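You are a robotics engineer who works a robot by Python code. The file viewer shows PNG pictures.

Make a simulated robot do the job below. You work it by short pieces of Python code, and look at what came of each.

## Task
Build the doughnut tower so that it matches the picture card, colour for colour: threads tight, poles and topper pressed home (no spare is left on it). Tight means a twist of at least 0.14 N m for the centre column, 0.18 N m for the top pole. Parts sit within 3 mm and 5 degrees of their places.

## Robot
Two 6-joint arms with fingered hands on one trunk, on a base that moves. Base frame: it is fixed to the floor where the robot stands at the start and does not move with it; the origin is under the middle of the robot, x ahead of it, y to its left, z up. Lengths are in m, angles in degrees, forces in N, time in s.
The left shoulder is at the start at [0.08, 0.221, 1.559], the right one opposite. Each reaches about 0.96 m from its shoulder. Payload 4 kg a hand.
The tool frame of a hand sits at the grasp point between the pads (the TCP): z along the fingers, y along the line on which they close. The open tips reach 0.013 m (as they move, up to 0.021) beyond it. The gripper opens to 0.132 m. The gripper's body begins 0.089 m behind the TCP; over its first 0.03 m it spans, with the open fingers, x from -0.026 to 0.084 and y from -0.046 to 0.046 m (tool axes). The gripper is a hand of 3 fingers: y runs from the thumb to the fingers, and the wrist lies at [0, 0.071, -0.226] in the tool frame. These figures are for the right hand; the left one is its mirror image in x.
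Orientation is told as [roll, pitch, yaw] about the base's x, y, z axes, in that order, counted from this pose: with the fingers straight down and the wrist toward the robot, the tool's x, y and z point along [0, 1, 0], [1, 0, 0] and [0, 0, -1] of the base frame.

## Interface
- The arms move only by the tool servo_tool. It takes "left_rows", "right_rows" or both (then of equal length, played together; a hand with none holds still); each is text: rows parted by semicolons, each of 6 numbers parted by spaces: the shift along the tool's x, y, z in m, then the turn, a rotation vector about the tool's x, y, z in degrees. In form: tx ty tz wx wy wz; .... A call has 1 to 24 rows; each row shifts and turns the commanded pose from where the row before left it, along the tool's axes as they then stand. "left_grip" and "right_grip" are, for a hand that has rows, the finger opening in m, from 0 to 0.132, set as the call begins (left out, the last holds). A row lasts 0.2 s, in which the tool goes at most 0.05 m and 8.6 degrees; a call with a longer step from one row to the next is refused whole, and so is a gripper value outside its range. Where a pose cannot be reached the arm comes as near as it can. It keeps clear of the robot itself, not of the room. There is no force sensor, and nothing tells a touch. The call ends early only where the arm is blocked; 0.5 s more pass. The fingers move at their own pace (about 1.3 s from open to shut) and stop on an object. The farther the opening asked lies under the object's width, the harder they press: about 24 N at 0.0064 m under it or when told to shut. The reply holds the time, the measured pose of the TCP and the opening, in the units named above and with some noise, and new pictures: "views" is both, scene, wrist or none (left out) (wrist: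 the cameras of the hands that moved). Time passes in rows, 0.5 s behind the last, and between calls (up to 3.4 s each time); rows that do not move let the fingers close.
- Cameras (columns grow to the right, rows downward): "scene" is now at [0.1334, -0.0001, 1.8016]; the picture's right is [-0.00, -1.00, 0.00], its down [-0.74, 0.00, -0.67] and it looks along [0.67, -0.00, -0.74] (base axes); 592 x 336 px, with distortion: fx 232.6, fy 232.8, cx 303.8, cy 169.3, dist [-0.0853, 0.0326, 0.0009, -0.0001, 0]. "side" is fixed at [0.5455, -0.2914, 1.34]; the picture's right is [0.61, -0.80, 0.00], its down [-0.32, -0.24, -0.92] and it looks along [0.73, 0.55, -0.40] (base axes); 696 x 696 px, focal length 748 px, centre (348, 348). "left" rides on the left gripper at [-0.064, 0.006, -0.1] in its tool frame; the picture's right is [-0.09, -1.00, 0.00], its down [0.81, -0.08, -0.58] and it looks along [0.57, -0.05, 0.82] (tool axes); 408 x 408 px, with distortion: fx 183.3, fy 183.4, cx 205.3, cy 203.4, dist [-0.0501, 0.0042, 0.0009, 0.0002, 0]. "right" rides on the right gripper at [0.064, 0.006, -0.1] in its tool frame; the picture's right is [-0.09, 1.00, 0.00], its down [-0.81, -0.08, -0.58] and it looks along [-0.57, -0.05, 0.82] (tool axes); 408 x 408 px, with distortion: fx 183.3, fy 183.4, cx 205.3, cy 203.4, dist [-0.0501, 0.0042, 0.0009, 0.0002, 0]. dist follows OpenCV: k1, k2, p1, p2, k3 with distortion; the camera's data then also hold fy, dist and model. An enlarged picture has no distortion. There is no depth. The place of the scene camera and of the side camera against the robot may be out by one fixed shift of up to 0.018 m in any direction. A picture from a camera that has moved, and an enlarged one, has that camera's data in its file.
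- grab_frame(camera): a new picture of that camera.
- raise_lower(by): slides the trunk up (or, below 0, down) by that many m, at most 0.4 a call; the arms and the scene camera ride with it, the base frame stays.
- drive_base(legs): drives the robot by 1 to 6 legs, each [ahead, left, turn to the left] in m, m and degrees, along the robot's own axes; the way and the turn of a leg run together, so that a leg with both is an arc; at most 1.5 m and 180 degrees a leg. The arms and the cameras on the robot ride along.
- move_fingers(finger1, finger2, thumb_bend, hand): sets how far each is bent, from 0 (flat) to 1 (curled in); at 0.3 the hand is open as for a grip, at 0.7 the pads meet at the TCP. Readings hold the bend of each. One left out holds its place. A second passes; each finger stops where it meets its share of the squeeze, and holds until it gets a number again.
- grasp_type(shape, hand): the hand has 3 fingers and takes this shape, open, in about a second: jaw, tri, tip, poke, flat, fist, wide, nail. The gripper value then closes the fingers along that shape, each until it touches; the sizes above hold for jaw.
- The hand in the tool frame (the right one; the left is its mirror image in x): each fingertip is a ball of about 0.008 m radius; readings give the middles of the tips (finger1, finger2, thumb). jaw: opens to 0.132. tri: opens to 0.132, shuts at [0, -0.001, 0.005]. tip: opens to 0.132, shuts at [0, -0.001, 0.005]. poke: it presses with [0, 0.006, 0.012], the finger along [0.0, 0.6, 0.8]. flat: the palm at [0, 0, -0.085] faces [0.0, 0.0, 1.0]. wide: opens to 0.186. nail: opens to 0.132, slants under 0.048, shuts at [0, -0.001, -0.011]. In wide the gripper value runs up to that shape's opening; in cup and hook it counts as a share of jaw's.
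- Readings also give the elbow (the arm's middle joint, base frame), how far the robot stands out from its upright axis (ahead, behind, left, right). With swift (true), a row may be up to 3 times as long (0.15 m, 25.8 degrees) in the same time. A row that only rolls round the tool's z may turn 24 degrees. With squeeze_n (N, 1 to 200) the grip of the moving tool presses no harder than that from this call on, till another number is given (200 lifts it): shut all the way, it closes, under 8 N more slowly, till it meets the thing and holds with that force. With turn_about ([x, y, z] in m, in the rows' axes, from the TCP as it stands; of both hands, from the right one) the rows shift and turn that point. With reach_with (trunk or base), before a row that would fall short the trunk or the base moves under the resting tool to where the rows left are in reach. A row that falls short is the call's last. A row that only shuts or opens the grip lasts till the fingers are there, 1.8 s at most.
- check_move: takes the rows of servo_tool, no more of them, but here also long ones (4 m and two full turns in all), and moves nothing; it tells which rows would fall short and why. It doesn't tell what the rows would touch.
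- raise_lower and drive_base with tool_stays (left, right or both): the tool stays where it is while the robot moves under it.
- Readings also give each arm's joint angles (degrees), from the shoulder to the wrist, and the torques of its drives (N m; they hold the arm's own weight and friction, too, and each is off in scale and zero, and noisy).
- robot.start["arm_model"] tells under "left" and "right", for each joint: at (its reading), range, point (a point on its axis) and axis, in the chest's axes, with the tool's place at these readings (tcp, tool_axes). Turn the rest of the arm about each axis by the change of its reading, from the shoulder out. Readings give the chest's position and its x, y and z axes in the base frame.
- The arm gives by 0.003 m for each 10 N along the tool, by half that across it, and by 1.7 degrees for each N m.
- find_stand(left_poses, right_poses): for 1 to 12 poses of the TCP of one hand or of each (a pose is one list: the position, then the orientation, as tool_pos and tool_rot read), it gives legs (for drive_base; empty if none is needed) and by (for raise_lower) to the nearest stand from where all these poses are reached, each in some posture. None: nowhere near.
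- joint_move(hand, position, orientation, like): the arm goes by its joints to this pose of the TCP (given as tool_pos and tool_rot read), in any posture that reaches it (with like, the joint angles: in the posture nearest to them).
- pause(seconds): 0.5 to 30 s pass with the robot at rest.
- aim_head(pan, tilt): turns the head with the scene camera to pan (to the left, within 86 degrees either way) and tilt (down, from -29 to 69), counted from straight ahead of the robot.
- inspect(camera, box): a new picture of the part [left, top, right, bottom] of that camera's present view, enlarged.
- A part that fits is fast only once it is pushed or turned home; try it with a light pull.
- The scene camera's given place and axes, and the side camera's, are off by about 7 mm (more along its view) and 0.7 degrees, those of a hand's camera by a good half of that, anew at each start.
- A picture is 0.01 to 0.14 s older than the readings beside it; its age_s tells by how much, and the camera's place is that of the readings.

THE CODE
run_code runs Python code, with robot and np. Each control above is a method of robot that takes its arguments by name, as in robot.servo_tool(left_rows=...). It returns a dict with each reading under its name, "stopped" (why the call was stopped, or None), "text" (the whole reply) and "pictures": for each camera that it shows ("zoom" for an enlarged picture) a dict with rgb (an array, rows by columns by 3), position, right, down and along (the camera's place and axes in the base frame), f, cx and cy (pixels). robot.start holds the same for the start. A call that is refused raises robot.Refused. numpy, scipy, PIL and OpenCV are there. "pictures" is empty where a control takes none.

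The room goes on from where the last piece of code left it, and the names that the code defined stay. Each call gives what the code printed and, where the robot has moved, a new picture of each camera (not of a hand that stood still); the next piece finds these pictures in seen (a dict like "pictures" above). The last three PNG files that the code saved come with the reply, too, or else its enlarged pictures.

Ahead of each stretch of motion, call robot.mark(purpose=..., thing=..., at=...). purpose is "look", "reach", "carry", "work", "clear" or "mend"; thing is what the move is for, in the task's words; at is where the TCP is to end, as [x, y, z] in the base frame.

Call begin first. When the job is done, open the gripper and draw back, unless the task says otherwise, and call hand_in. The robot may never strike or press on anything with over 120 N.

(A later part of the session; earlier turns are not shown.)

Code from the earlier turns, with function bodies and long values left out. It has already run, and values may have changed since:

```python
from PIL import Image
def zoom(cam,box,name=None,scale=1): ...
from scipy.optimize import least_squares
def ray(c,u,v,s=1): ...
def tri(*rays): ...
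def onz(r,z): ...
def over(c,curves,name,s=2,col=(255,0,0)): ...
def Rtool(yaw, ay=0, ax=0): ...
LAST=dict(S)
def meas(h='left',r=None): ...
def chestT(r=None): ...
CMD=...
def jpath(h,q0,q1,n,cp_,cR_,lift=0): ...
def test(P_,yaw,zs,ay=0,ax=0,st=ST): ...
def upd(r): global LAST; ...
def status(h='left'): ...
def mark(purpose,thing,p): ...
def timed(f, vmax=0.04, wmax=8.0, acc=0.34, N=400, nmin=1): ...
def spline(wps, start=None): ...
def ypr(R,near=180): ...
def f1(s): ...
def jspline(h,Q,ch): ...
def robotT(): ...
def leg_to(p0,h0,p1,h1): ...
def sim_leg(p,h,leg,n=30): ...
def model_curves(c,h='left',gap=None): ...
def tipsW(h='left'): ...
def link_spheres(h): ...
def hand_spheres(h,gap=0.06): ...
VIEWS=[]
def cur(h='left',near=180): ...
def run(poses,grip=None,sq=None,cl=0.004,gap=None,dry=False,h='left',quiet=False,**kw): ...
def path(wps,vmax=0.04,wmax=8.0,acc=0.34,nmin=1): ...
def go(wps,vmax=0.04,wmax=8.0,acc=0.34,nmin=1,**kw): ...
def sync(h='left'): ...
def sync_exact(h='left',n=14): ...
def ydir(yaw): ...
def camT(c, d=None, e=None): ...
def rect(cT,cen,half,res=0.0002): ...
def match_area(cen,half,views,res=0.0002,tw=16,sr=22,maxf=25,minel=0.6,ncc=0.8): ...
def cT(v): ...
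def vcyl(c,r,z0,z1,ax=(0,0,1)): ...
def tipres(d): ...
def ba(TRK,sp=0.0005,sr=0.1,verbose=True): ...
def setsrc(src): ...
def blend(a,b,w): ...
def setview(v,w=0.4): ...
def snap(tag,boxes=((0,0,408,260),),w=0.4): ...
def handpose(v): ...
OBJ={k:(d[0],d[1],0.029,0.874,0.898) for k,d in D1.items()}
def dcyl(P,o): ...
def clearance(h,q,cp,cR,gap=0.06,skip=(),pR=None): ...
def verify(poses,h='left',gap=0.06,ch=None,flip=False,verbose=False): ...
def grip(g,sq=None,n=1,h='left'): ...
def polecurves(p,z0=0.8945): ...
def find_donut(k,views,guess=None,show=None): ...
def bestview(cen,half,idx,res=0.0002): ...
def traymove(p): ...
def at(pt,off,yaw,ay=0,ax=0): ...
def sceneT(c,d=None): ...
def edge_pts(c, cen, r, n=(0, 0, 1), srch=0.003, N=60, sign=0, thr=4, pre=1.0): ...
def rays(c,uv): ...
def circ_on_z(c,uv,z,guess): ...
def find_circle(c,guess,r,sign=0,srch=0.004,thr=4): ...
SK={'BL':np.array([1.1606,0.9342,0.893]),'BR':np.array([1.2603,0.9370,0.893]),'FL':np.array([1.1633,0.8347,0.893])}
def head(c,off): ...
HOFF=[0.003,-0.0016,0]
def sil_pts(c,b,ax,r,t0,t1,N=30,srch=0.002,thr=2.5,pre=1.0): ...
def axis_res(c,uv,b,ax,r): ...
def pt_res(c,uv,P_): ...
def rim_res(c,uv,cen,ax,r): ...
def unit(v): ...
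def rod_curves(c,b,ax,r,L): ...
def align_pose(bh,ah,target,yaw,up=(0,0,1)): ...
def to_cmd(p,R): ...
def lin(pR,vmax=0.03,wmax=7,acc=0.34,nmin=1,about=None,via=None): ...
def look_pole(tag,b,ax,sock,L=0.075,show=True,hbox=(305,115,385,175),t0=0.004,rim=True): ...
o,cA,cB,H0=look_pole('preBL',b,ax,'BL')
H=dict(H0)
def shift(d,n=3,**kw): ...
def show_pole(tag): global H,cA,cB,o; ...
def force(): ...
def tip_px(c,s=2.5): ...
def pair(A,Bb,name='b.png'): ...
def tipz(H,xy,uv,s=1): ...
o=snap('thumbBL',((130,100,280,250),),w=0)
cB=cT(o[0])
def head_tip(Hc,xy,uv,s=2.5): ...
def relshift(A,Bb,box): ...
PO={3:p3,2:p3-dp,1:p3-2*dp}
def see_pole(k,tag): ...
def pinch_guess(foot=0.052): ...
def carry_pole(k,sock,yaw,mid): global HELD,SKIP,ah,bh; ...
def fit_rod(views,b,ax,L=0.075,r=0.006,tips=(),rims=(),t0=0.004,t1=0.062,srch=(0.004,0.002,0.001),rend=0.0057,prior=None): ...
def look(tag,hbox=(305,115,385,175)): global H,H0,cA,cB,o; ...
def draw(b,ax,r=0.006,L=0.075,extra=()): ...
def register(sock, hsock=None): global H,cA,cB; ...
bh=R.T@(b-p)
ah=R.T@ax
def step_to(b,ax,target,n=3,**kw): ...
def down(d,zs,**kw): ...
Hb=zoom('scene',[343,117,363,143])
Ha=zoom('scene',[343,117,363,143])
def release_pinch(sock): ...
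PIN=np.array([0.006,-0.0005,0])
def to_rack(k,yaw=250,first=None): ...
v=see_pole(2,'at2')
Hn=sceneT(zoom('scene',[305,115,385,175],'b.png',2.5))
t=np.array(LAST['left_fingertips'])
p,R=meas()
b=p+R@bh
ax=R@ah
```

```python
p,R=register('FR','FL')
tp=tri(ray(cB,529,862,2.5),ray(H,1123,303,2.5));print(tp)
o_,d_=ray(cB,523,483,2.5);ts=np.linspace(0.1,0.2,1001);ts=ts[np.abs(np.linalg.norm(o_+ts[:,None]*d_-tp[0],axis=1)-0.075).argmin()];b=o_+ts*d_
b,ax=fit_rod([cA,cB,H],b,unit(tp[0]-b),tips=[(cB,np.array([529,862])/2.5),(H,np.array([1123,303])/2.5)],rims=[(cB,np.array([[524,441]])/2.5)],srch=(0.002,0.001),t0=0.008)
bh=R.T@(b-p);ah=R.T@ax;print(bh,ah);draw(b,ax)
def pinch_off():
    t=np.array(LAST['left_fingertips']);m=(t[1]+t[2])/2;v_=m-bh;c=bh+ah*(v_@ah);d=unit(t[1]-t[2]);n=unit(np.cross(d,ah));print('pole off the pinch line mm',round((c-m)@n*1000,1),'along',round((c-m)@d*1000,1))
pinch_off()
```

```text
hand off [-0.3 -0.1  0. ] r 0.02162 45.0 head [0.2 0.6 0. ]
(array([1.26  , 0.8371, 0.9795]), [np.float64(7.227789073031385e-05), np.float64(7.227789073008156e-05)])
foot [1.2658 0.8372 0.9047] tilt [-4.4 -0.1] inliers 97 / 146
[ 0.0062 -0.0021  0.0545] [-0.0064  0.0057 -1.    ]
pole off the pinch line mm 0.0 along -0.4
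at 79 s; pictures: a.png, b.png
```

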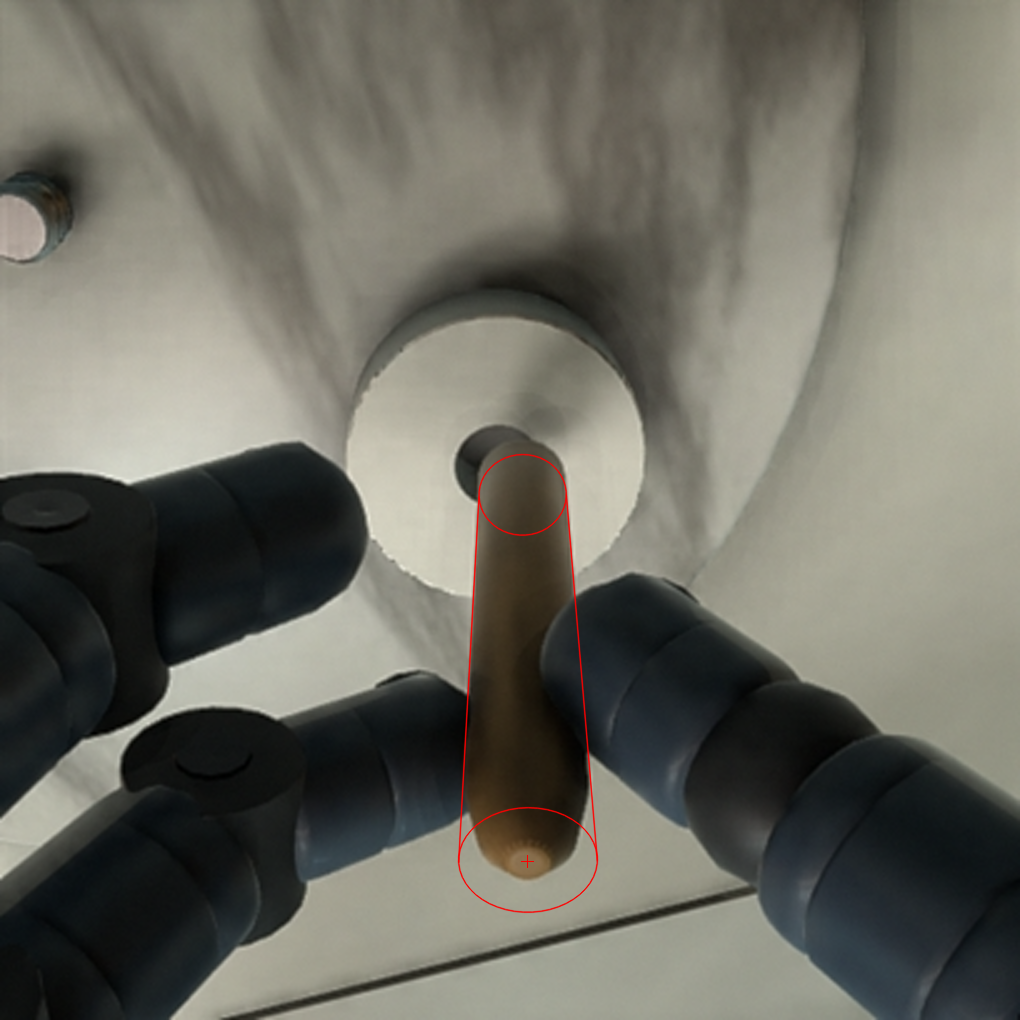

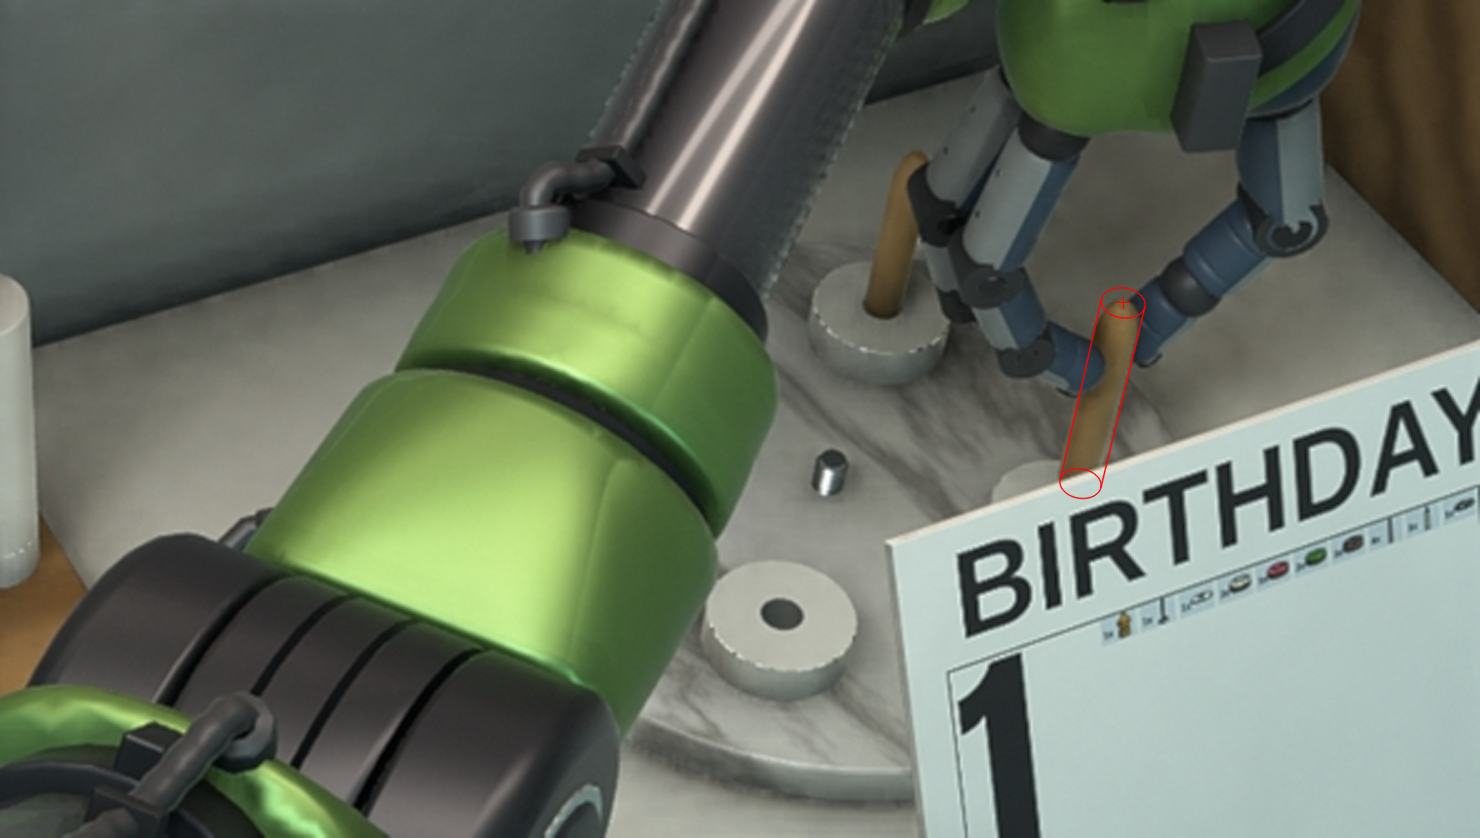

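```python
def fit_rod(views,b,ax,L=0.075,r=0.006,tips=(),rims=(),t0=0.004,t1=0.062,srch=(0.002,0.001),rend=0.0057,prior=None):
    b=np.array(b);ax=np.array(ax)
    for sr_ in srch:
        E=[(c,sil_pts(c,b,ax,r,t0,t1,srch=sr_)) for c in views]
        def f(x):
            b=x[:3];ax=unit([x[3],x[4],1]);e=np.concatenate([axis_res(c,uv,b,ax,r) for c,uv in E if len(uv)]);e=e/np.sqrt(1+(e/0.0004)**2)
            rr=[e]+[3*pt_res(c,np.array(uv),b+ax*L) for c,uv in tips]+[4*rim_res(c,np.array(uv,float),b,ax,rend) for c,uv in rims]
            if prior is not None: rr.append(prior(b,ax))
            return np.concatenate(rr)
        s=least_squares(f,np.r_[b,ax[0]/ax[2],ax[1]/ax[2]],x_scale=[1e-3]*3+[1e-2]*2);b=s.x[:3];ax=unit([s.x[3],s.x[4],1])
    print('foot',b,'tilt',np.degrees(s.x[3:5]).round(1),'inliers',(np.abs(s.fun)<0.00025).sum(),'/',len(s.fun));return b,ax
b,ax=fit_rod([cA,cB,H],b,ax,tips=[(cB,np.array([529,862])/2.5),(H,np.array([1123,303])/2.5)],rims=[(cB,np.array([[524,441]])/2.5)],t0=0.008)
bh=R.T@(b-p);ah=R.T@ax;print(bh,ah);draw(b,ax);pinch_off()
```

```text
foot [1.2663 0.8394 0.9047] tilt [-4.8 -1.9] inliers 103 / 141
[ 0.004  -0.0018  0.0545] [ 0.0241  0.0016 -0.9997]
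pole off the pinch line mm 0.6 along -0.7
at 79 s; pictures: a.png, b.png
```

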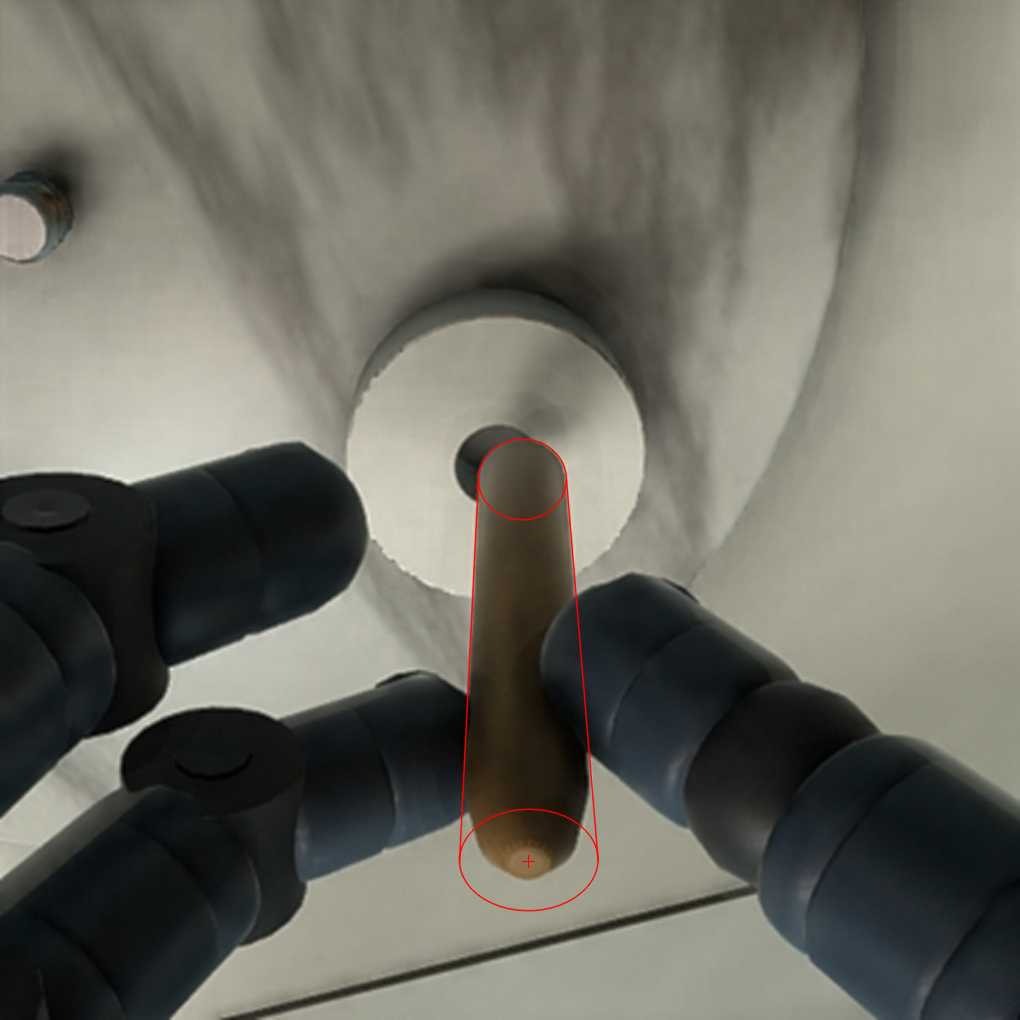

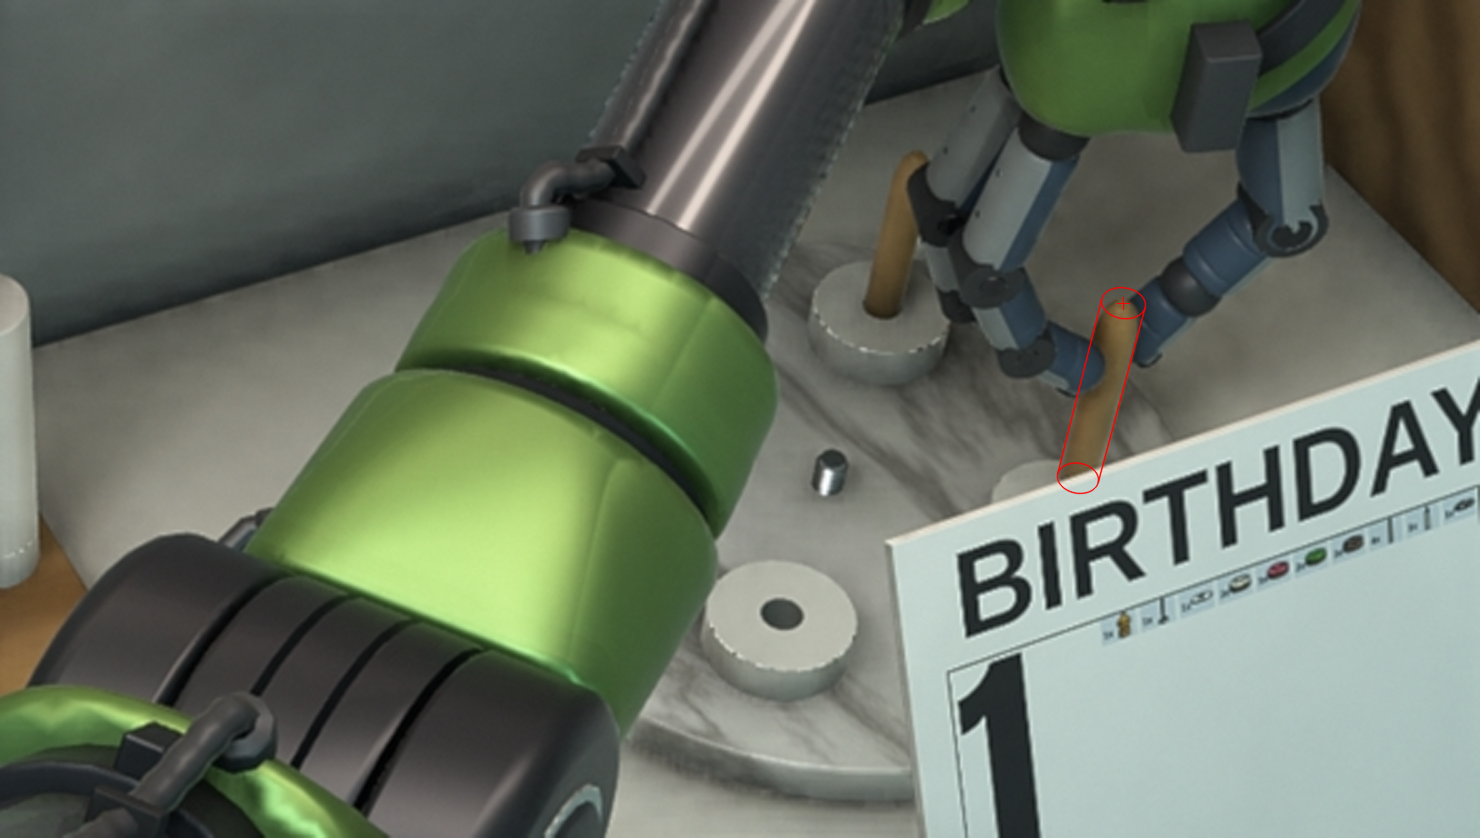

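```python
SKIP={'sockFR','marble'}
mark('carry','pole',CMD['left'][0]+SK['FR']+[0,0,0.0025]-b);step_to(b,ax,SK['FR']+[0,0,0.0025],gap=0.03)
look('preFR');p,R=register('FR','FL');b=p+R@bh;ax=R@ah;print(b-SK['FR'],force(),LAST['left_fingertips']);draw(b,ax)
```

```text
3 rows ((0.0252, 'fore1-card', 3), 33.8, 'maxdq', 4.3) every row is in reach
t 80.1 left p [1.2632 0.8433 0.9517] err mm [ 1.1 -0.2  1.2] rot [-0.12 -0.16  0.12] gap 0.0211 q [18.6, 49.1, 0.0, 55.2, 33.7, -82.3, 125.0] chest z 1.348 stopped None
hand off [-0.3  0.5  0. ] r 0.02175 50.0 head [0.4 1.  0. ]
[-0.0002  0.0008  0.0043] [25.35  8.05] [[-0.0121, 0.0222, 0.0055], [0.0122, 0.0079, 0.0035], [0.0, -0.0109, 0.0039]]
at 80 s; pictures: scene, left, side, a.png, b.png
```

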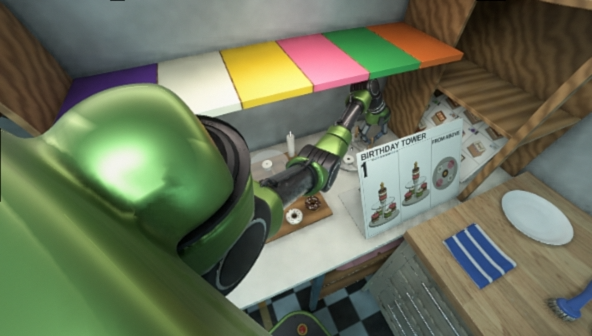

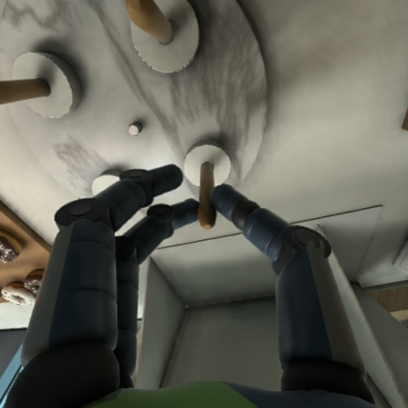

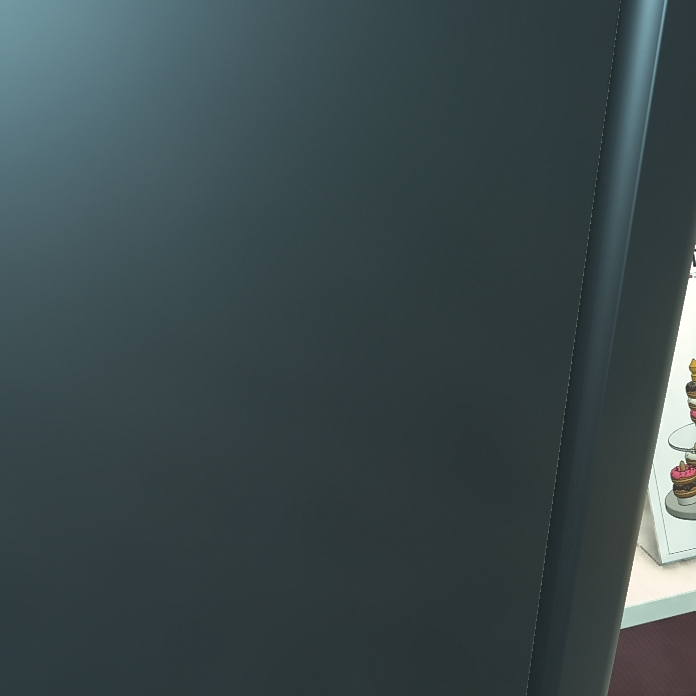

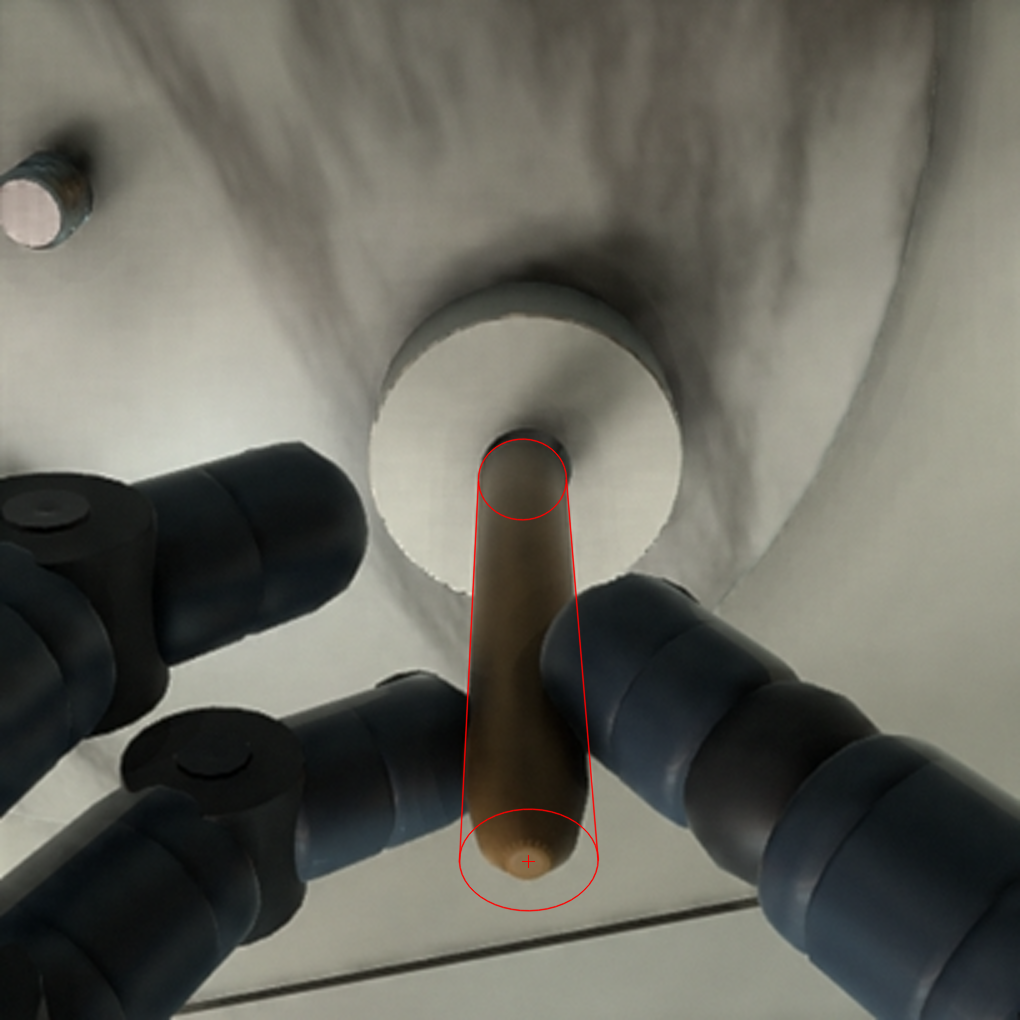

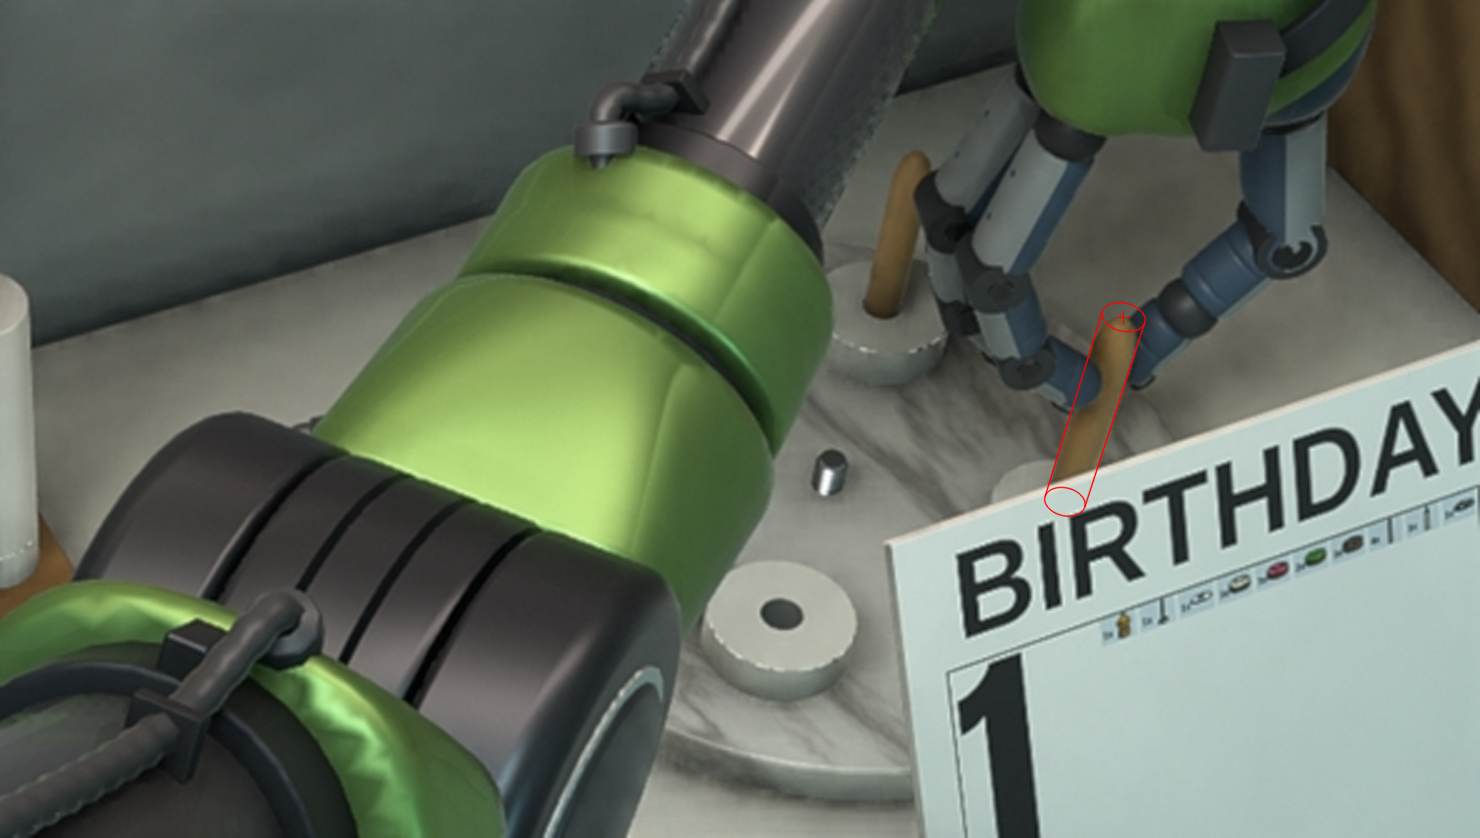

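```python
names=['upd','meas','cur','status','mark','Rtool','at','go','run','shift','down','grip','verify','clearance','release_pinch','to_rack','see_pole','carry_pole','look','register','fit_rod','step_to','align_pose','pinch_guess','pinch_off','draw','force','snap','cT','find_circle','seg','head_tip','lin','timed','path']
print(OBJ);print(b,bh,ah);status('left')
```

```text
{'pinkA': (np.float64(0.5672825491214805), np.float64(0.8658012246706372), 0.029, 0.874, 0.898), 'whiteA': (np.float64(0.6412234655415888), np.float64(0.8470253166959403), 0.029, 0.874, 0.898), 'chocA': (np.float64(0.724810424691278), np.float64(0.8936791824375848), 0.029, 0.874, 0.898), 'greenB': (np.float64(0.5866277140254159), np.float64(0.7698869016693306), 0.029, 0.874, 0.898), 'pinkB': (np.float64(0.7025778023453922), np.float64(0.7623650233522167), 0.029, 0.874, 0.898), 'greenC': (np.float64(0.5366031436300487), np.float64(0.6815489974778324), 0.029, 0.874, 0.898), 'greenD': (np.float64(0.6245189470901966), np.float64(0.6805780724722957), 0.029, 0.874, 0.898), 'whiteB': (np.float64(0.7862568211548048), np.float64(0.7871693178262203), 0.029, 0.874, 0.898), 'pinkC': (np.float64(0.8695814739345271), np.float64(0.7895438212771333), 0.029, 0.874, 0.898), 'chocB': (np.float64(0.9502373119885136), np.float64(0.8068312691303781), 0.029, 0.874, 0.898), 'pinkD': (np.float64(0.7815004052902599), np.float64(0.7035622383855895), 0.029, 0.874, 0.898), 'whiteC': (np.float64(0.8665562699605478), np.float64(0.6902074347709543), 0.029, 0.874, 0.898), 'chocC': (np.float64(0.9452782803418581), np.float64(0.7113631711058724), 0.029, 0.874, 0.898), 'pole1': (np.float64(0.5200786628984853), np.float64(0.9281934677518913), 0.006, 0.874, 0.951), 'column': (np.float64(0.9613216440190093), np.float64(0.9630928565397089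), 0.014, 0.874, 0.979), 'colstud': (np.float64(0.9613216440190093), np.float64(0.9630928565397089), 0.003, 0.97, 1.007), 'toppole': (np.float64(0.7095979907207638), np.float64(0.6769070910478091), 0.006, 0.874, 0.977), 'knob': (np.float64(0.7095979907207638), np.float64(0.6769070910478091), 0.021, 0.874, 0.888), 'topper': (np.float64(0.6453720292420012), np.float64(0.766107067909513), 0.0125, 0.874, 0.917), 'hub': (np.float64(0.8471705037491692), np.float64(0.9266555518219433), 0.021, 0.874, 0.909), 'disc': (np.float64(0.8491703458375769), np.float64(0.9266806839017099), 0.085, 0.874, 0.905), 'marble': (np.float64(1.2079145012125037), np.float64(0.8850926015454961), 0.12, 0.864, 0.881), 'sockBL': (np.float64(1.1606), np.float64(0.9342), 0.022, 0.88, 0.8935), 'sockBR': (np.float64(1.2603), np.float64(0.937), 0.022, 0.88, 0.8935), 'sockFL': (np.float64(1.1633), np.float64(0.8347), 0.022, 0.88, 0.8935), 'sockFR': (np.float64(1.263), np.float64(0.8375), 0.022, 0.88, 0.8935), 'poleBL': (np.float64(1.1606), np.float64(0.9342), 0.006, 0.88, 0.955), 'poleBR': (np.float64(1.2603), np.float64(0.937), 0.006, 0.88, 0.9555)}
[1.2628 0.8383 0.8973] [ 0.004  -0.0018  0.0545] [ 0.0241  0.0016 -0.9997]
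t 80.1 left p [1.2632 0.8433 0.9517] err mm [ 1.1 -0.2  1.2] rot [-0.12 -0.16  0.12] gap 0.0211 q [18.6, 49.1, 0.0, 55.2, 33.7, -82.3, 125.0] chest z 1.348 stopped None
at 80 s; pictures: none, as the robot has not moved
```

```python
mark('carry','pole',CMD['left'][0]-[0,0,0.017])
down(SK['FR']-b,(0.001,0.004,0.008,0.011),cl=-0.02);print(force())
look('FRin');pw,Rw=register('FR','BR') if False else (None,None)
Image.fromarray(np.asarray(o[1]['rgb']).astype(np.uint8)).save('a.png')
Image.fromarray(np.asarray(H['rgb']).astype(np.uint8)).save('b.png')
```

```text
4 rows ((0.0243, 'fore1-card', 4), 33.9, 'maxdq', 0.5) every row is in reach
t 81.4 left p [1.2615 0.8432 0.9399] err mm [-0.8  0.5  0.4] rot [-0.12 -0.16  0.12] gap 0.0213 q [18.5, 48.7, 0.0, 53.8, 33.8, -80.9, 124.1] chest z 1.348 stopped None
[25.21  8.05]
at 81 s; pictures: scene, left, side, a.png, b.png
```

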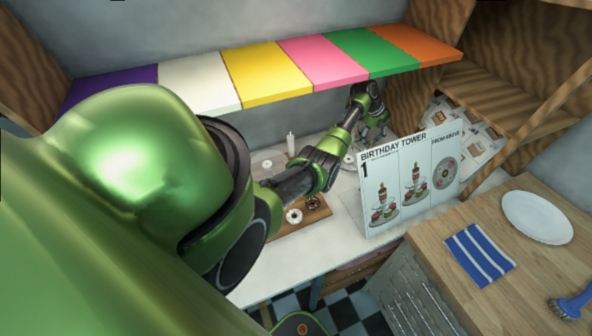

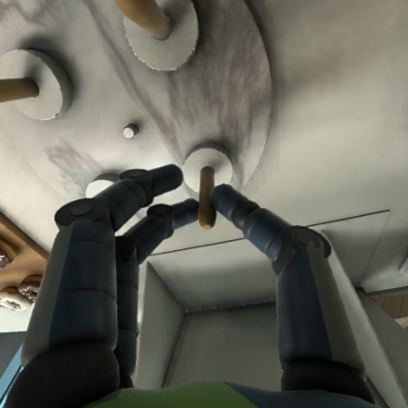

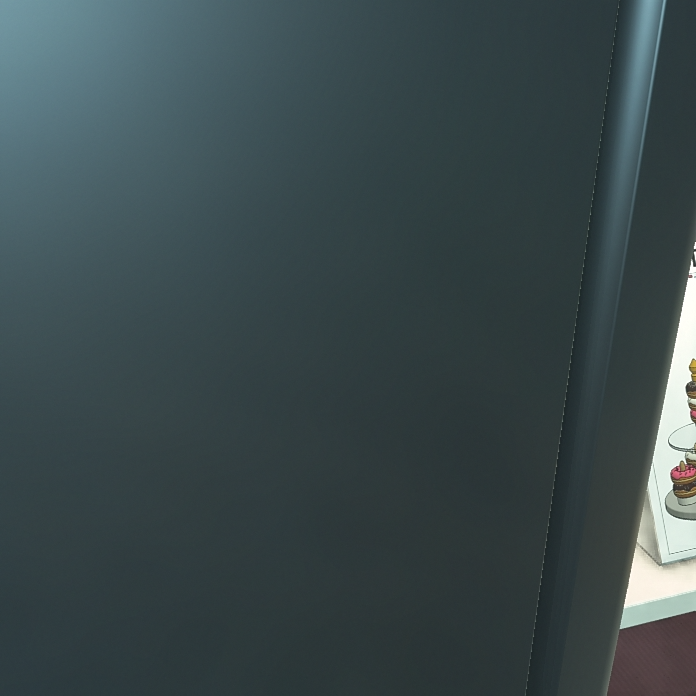

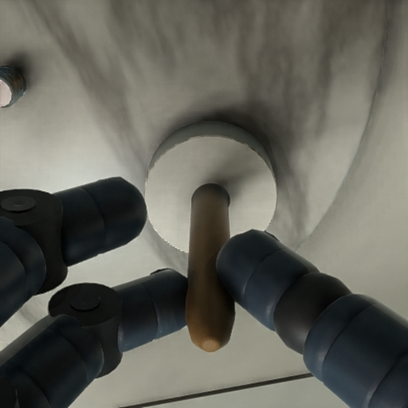

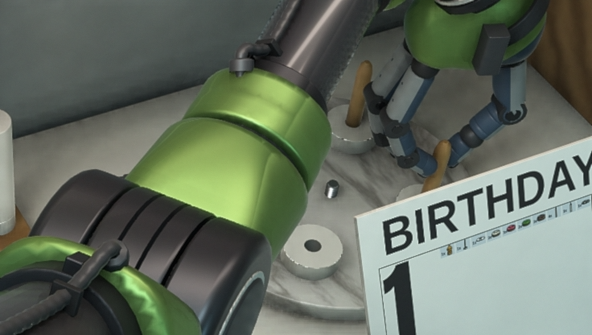

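```python
tipA=head_tip(H0,SK['FR'],[443,141],s=1) if False else None
Hb=H
mark('work','pole',CMD['left'][0]-[0,0,0.015])
down(np.zeros(3),(0.003,0.006,0.009,0.012,0.015),cl=-0.02);print(force())
look('FRpress')
Image.fromarray(np.asarray(o[1]['rgb']).astype(np.uint8)).save('a.png')
b0=np.r_[SK['FR'][:2],0.8805]
over(H,rod_curves(H,b0,np.array([0,0,1.]),0.006,0.075)+[np.array([b0+[0,0,0.075]]),np.array([np.r_[SK['BR'][:2],0.9555]])],'b.png',2.5)
```

```text
5 rows ((0.0241, 'fore1-card', 4), 34.9, 'maxdq', 0.4) every row is in reach
t 83.0 left p [1.2621 0.8413 0.9265] err mm [-0.2 -1.4  2. ] rot [-0.09 -0.06  0.12] gap 0.0242 q [18.5, 48.5, 0.0, 51.9, 34.0, -79.2, 122.9] chest z 1.349 stopped None
[24.53  7.18]
at 83 s; pictures: scene, left, side, a.png, b.png
```

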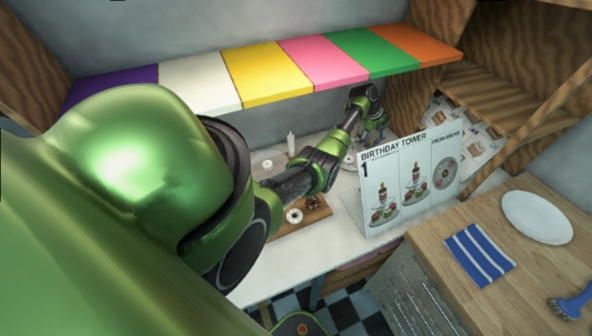

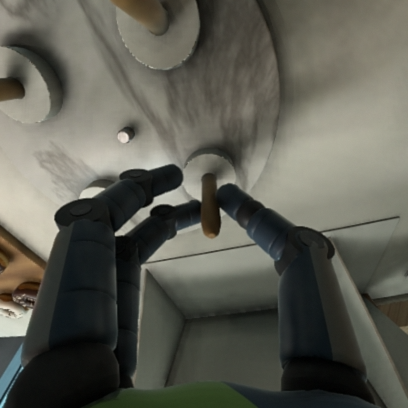

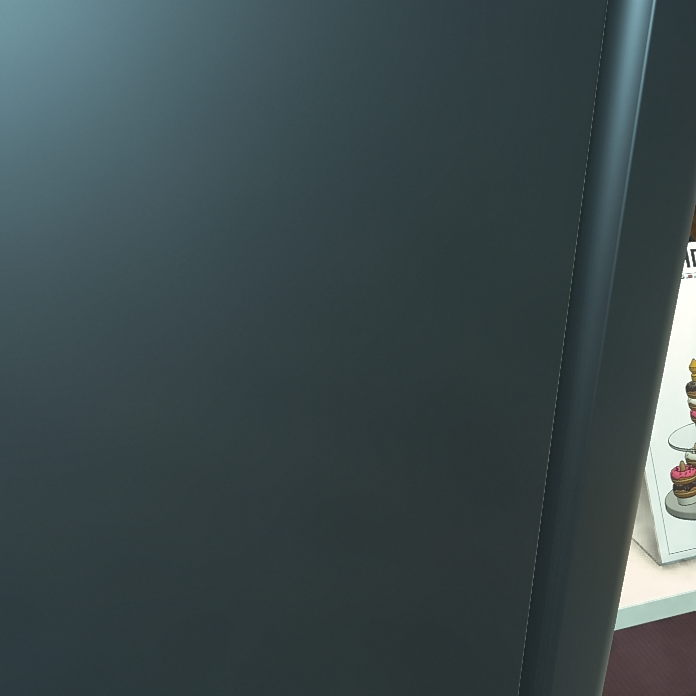

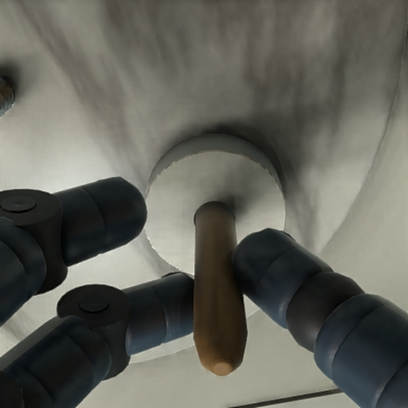

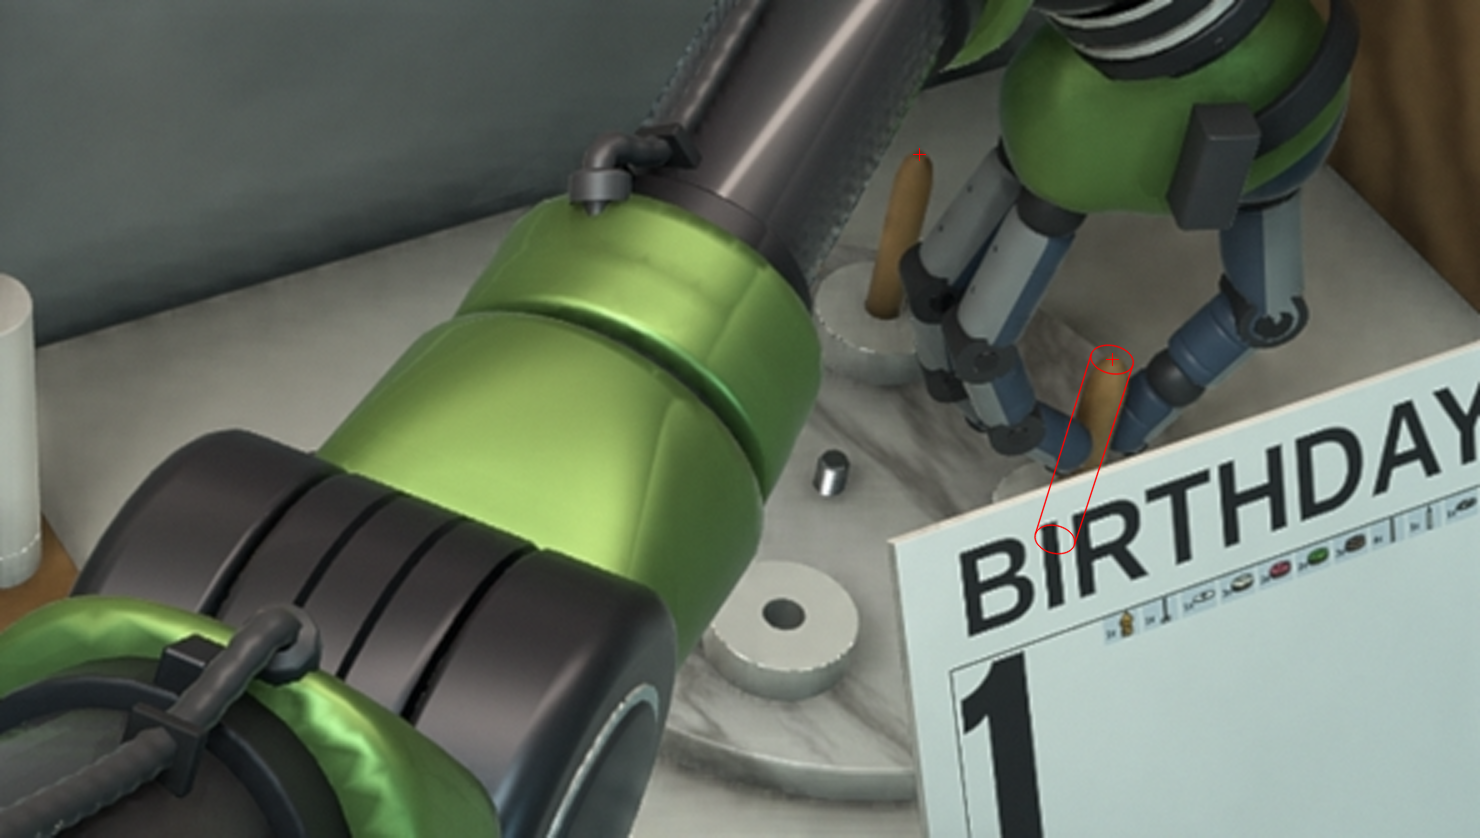

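```python
Hp=H;print(LAST['left_fingertips'],LAST['left_bend'])
mark('work','pole',CMD['left'][0]+[0,0,0.013])
shift([0,0,0.013],4,cl=-0.02);print(force(),LAST['left_fingertips'])
look('FRpull')
Image.fromarray(np.asarray(o[1]['rgb']).astype(np.uint8)).save('a.png')
over(H,rod_curves(H,b0,np.array([0,0,1.]),0.006,0.075)+[np.array([b0+[0,0,0.075]]),np.array([np.r_[SK['BR'][:2],0.9555]])],'b.png',2.5)
```

```text
[[-0.0121, 0.0222, 0.0055], [0.012, 0.008, 0.0023], [0.0001, -0.0149, 0.0046]] [0.61, 0.71, 0.67]
4 rows ((0.0242, 'fore1-card', 1), 34.8, 'maxdq', 0.7) every row is in reach
t 84.2 left p [1.2631 0.8431 0.9342] err mm [ 0.8  0.4 -3.3] rot [-0.12 -0.16  0.12] gap 0.0218 q [18.5, 48.5, 0.0, 53.6, 33.8, -80.4, 123.8] chest z 1.348 stopped None
[29.04 10.7 ] [[-0.0121, 0.0222, 0.0055], [0.012, 0.0092, 0.0032], [0.0, -0.0124, 0.004]]
at 84 s; pictures: scene, left, side, a.png, b.png
```

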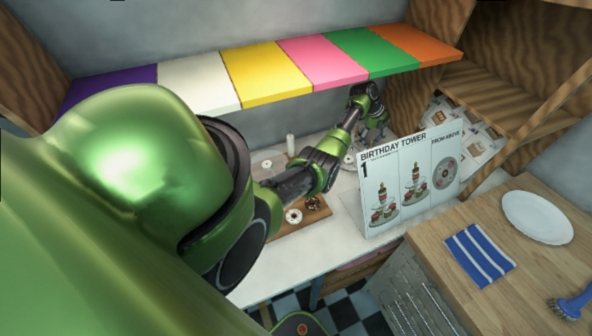

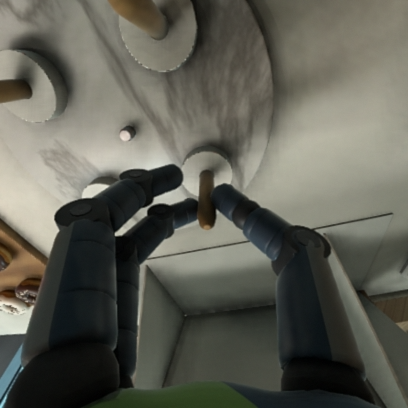

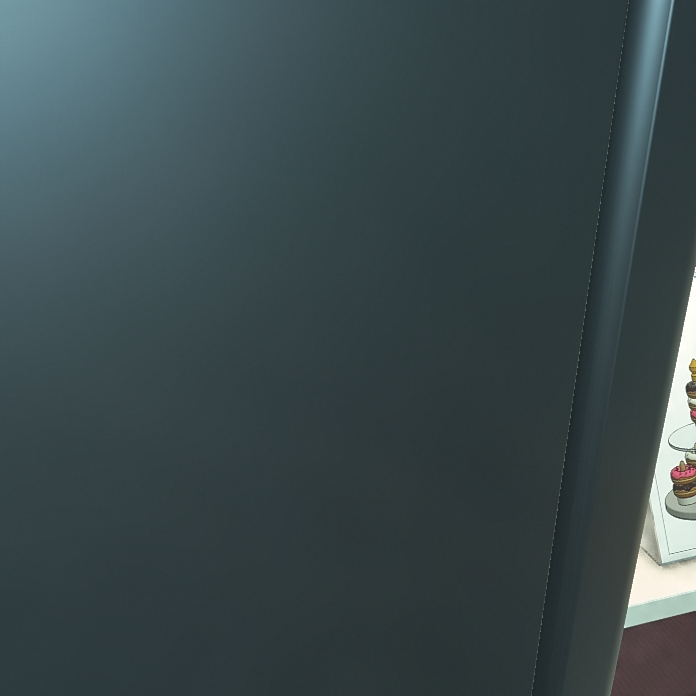

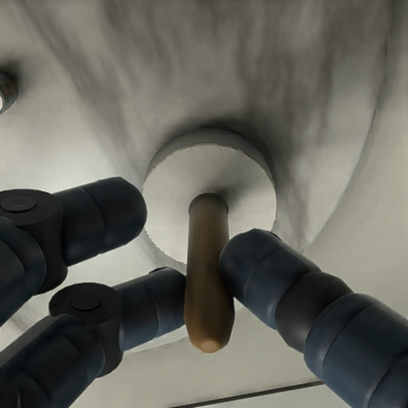

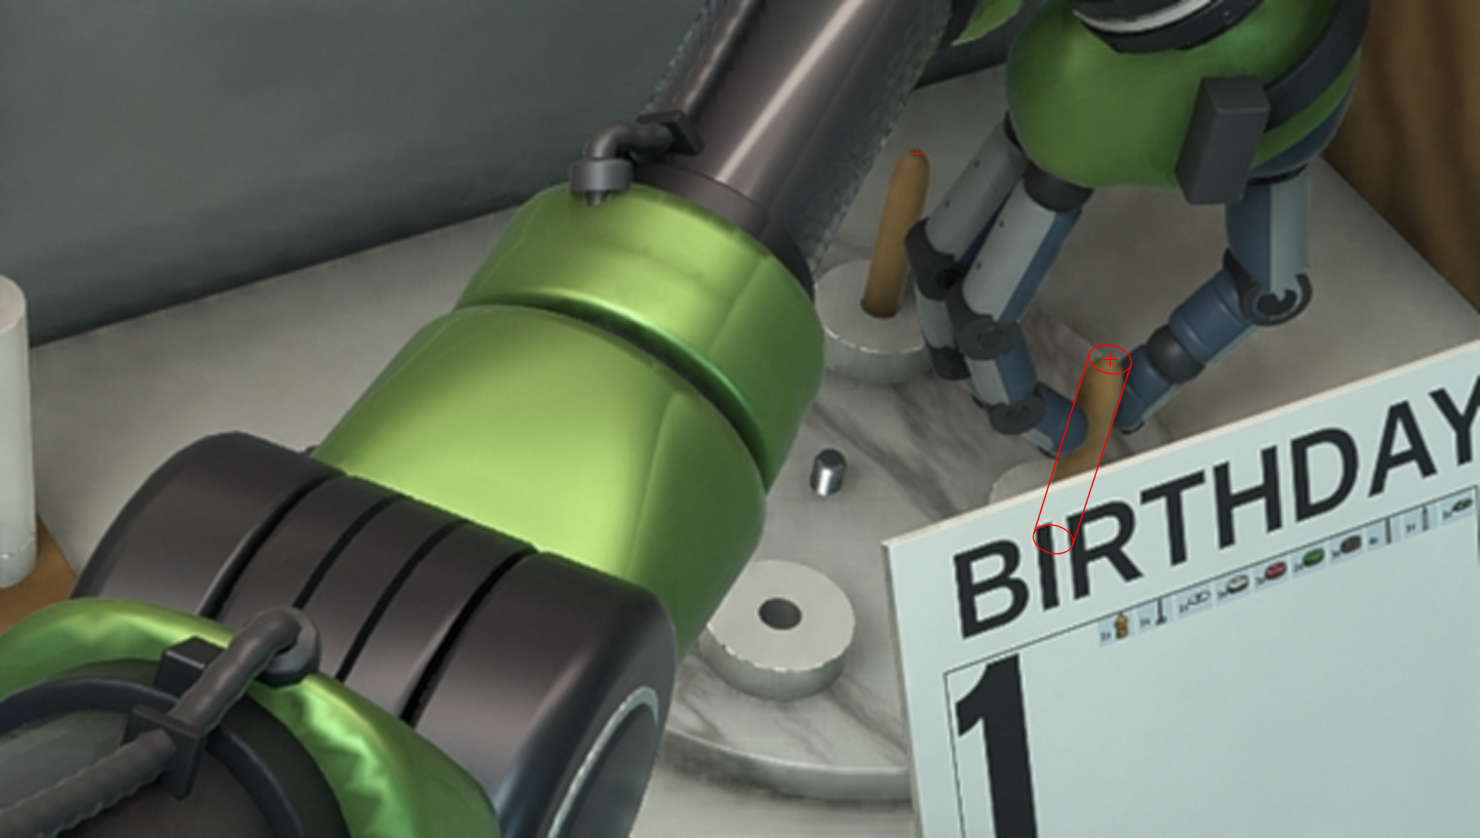

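```python
HELD=None;OBJ['poleFR']=(*SK['FR'][:2],0.006,0.88,0.9555)
g=at([*PO[1][:2],0.931],PIN,252)
cp_,cR_=chestT()
for yaw in (240,245,250,255,260,265):
    g=at([*PO[1][:2],0.931],PIN,yaw)
    print(yaw,verify([(np.array(g[:3]),Rtool(yaw)),(np.array(g[:3])+[0,0,0.04],Rtool(yaw))],gap=0.03,verbose=True))
```

```text
1 [0.5146 0.9308 0.931 ] [ 98.  16.   0. 108.  33. -98. 136.] 0.009 fing-pole1
2 [0.5146 0.9308 0.971 ] [  98.   19.    0.  111.   34. -103.  139.] 0.015 fing-pole1
240 ((0.0093, 'fing-pole1', 1), 9.2, 'maxdq', 5.2)
1 [0.5144 0.9303 0.931 ] [ 97.  15.   0. 109.  30. -96. 140.] 0.009 fing-pole1
2 [0.5144 0.9303 0.971 ] [  97.   18.    0.  112.   31. -101.  143.] 0.015 fing-pole1
245 ((0.0093, 'fing-pole1', 1), 9.6, 'maxdq', 5.4)
1 [0.5143 0.9298 0.931 ] [ 97.  14.   0. 110.  28. -94. 144.] 0.009 fing-pole1
2 [0.5143 0.9298 0.971 ] [ 97.  17.   0. 113.  28. -99. 147.] 0.015 fing-pole1
250 ((0.0093, 'fing-pole1', 1), 10.1, 'maxdq', 5.6)
1 [0.5142 0.9293 0.931 ] [ 96.  14.   0. 111.  25. -92. 148.] 0.009 fing-pole1
2 [0.5142 0.9293 0.971 ] [ 96.  17.   0. 114.  25. -98. 151.] 0.015 fing-pole1
255 ((0.0093, 'fing-pole1', 1), 10.7, 'maxdq', 5.7)
1 [0.5141 0.9287 0.931 ] [ 96.  13.   0. 112.  22. -90. 152.] 0.009 fing-pole1
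2 [0.5141 0.9287 0.971 ] [ 96.  16.   0. 115.  22. -96. 155.] 0.015 fing-pole1
260 ((0.0093, 'fing-pole1', 1), 11.3, 'maxdq', 5.9)
1 [0.5141 0.9282 0.931 ] [ 95.  12.   0. 113.  18. -89. 157.] 0.009 fing-pole1
2 [0.5141 0.9282 0.971 ] [ 95.  16.   0. 116.  18. -95. 159.] 0.015 fing-pole1
265 ((0.0093, 'fing-pole1', 1), 12.0, 'maxdq', 6.1)
at 84 s; pictures: none, as the robot has not moved
```

```python
release_pinch('FR');SKIP=set();status()
c=cur();g=at([*PO[1][:2],0.931],PIN,252)
W=[[c[0],c[1],0.955,*c[3:]],[c[0]-0.008,c[1]-0.006,0.976,c[3],c[4]*0.8,c[5]*0.8],[1.12,0.835,0.978,178],[0.93,0.845,0.978,207],[g[0]+0.08,0.885,0.977,240],[g[0]+0.004,g[1]-0.002,0.970,251],[g[0],g[1],0.955,252],g]
go(W,dry=True)
```

```text
t 85.1 left p [1.2623 0.843  0.9335] err mm [-0.   0.4 -1. ] rot [-0.12 -0.16  0.12] gap 0.0277 q [18.5, 48.6, 0.0, 53.3, 33.9, -80.3, 123.7] chest z 1.348 stopped None
23 rows ((0.0059, 'fing-poleFR', 1), 10.2, 'maxdq', 13.4) every row is in reach
at 85 s; pictures: scene, left, side
```

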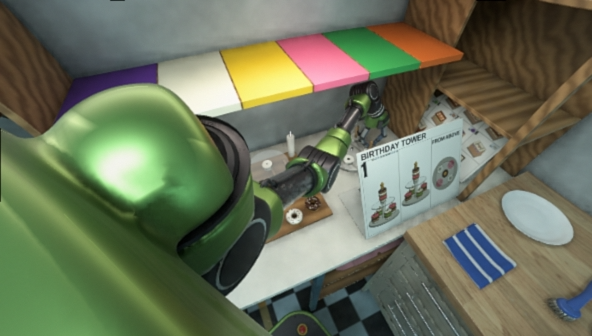

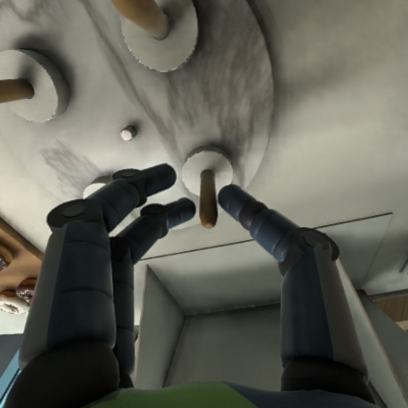

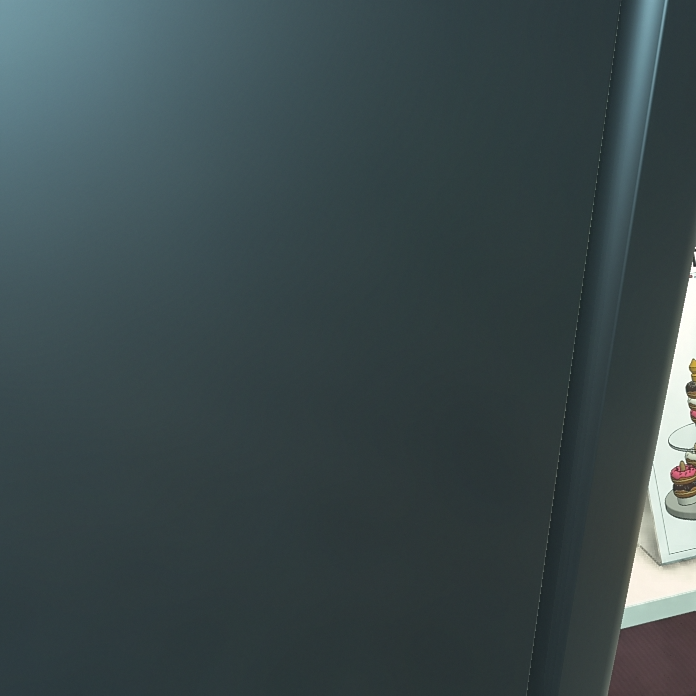

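```python
mark('reach','pole',g[:3]);go(W,cl=0.001)
v=see_pole(1,'p1')
```

```text
23 rows ((0.0059, 'fing-poleFR', 1), 10.2, 'maxdq', 13.4) every row is in reach
t 90.7 left p [0.5142 0.9296 0.9291] err mm [ 0.   0.  -1.9] rot [-0.19  0.06  0.05] gap 0.0297 q [97.0, 14.0, 0.0, 110.6, 26.5, -93.2, 145.0] chest z 1.348 stopped None
hole [ 0.5202  0.927   0.8957  0.0069 31.    ]
at 91 s; pictures: scene, left, side, a.png
```

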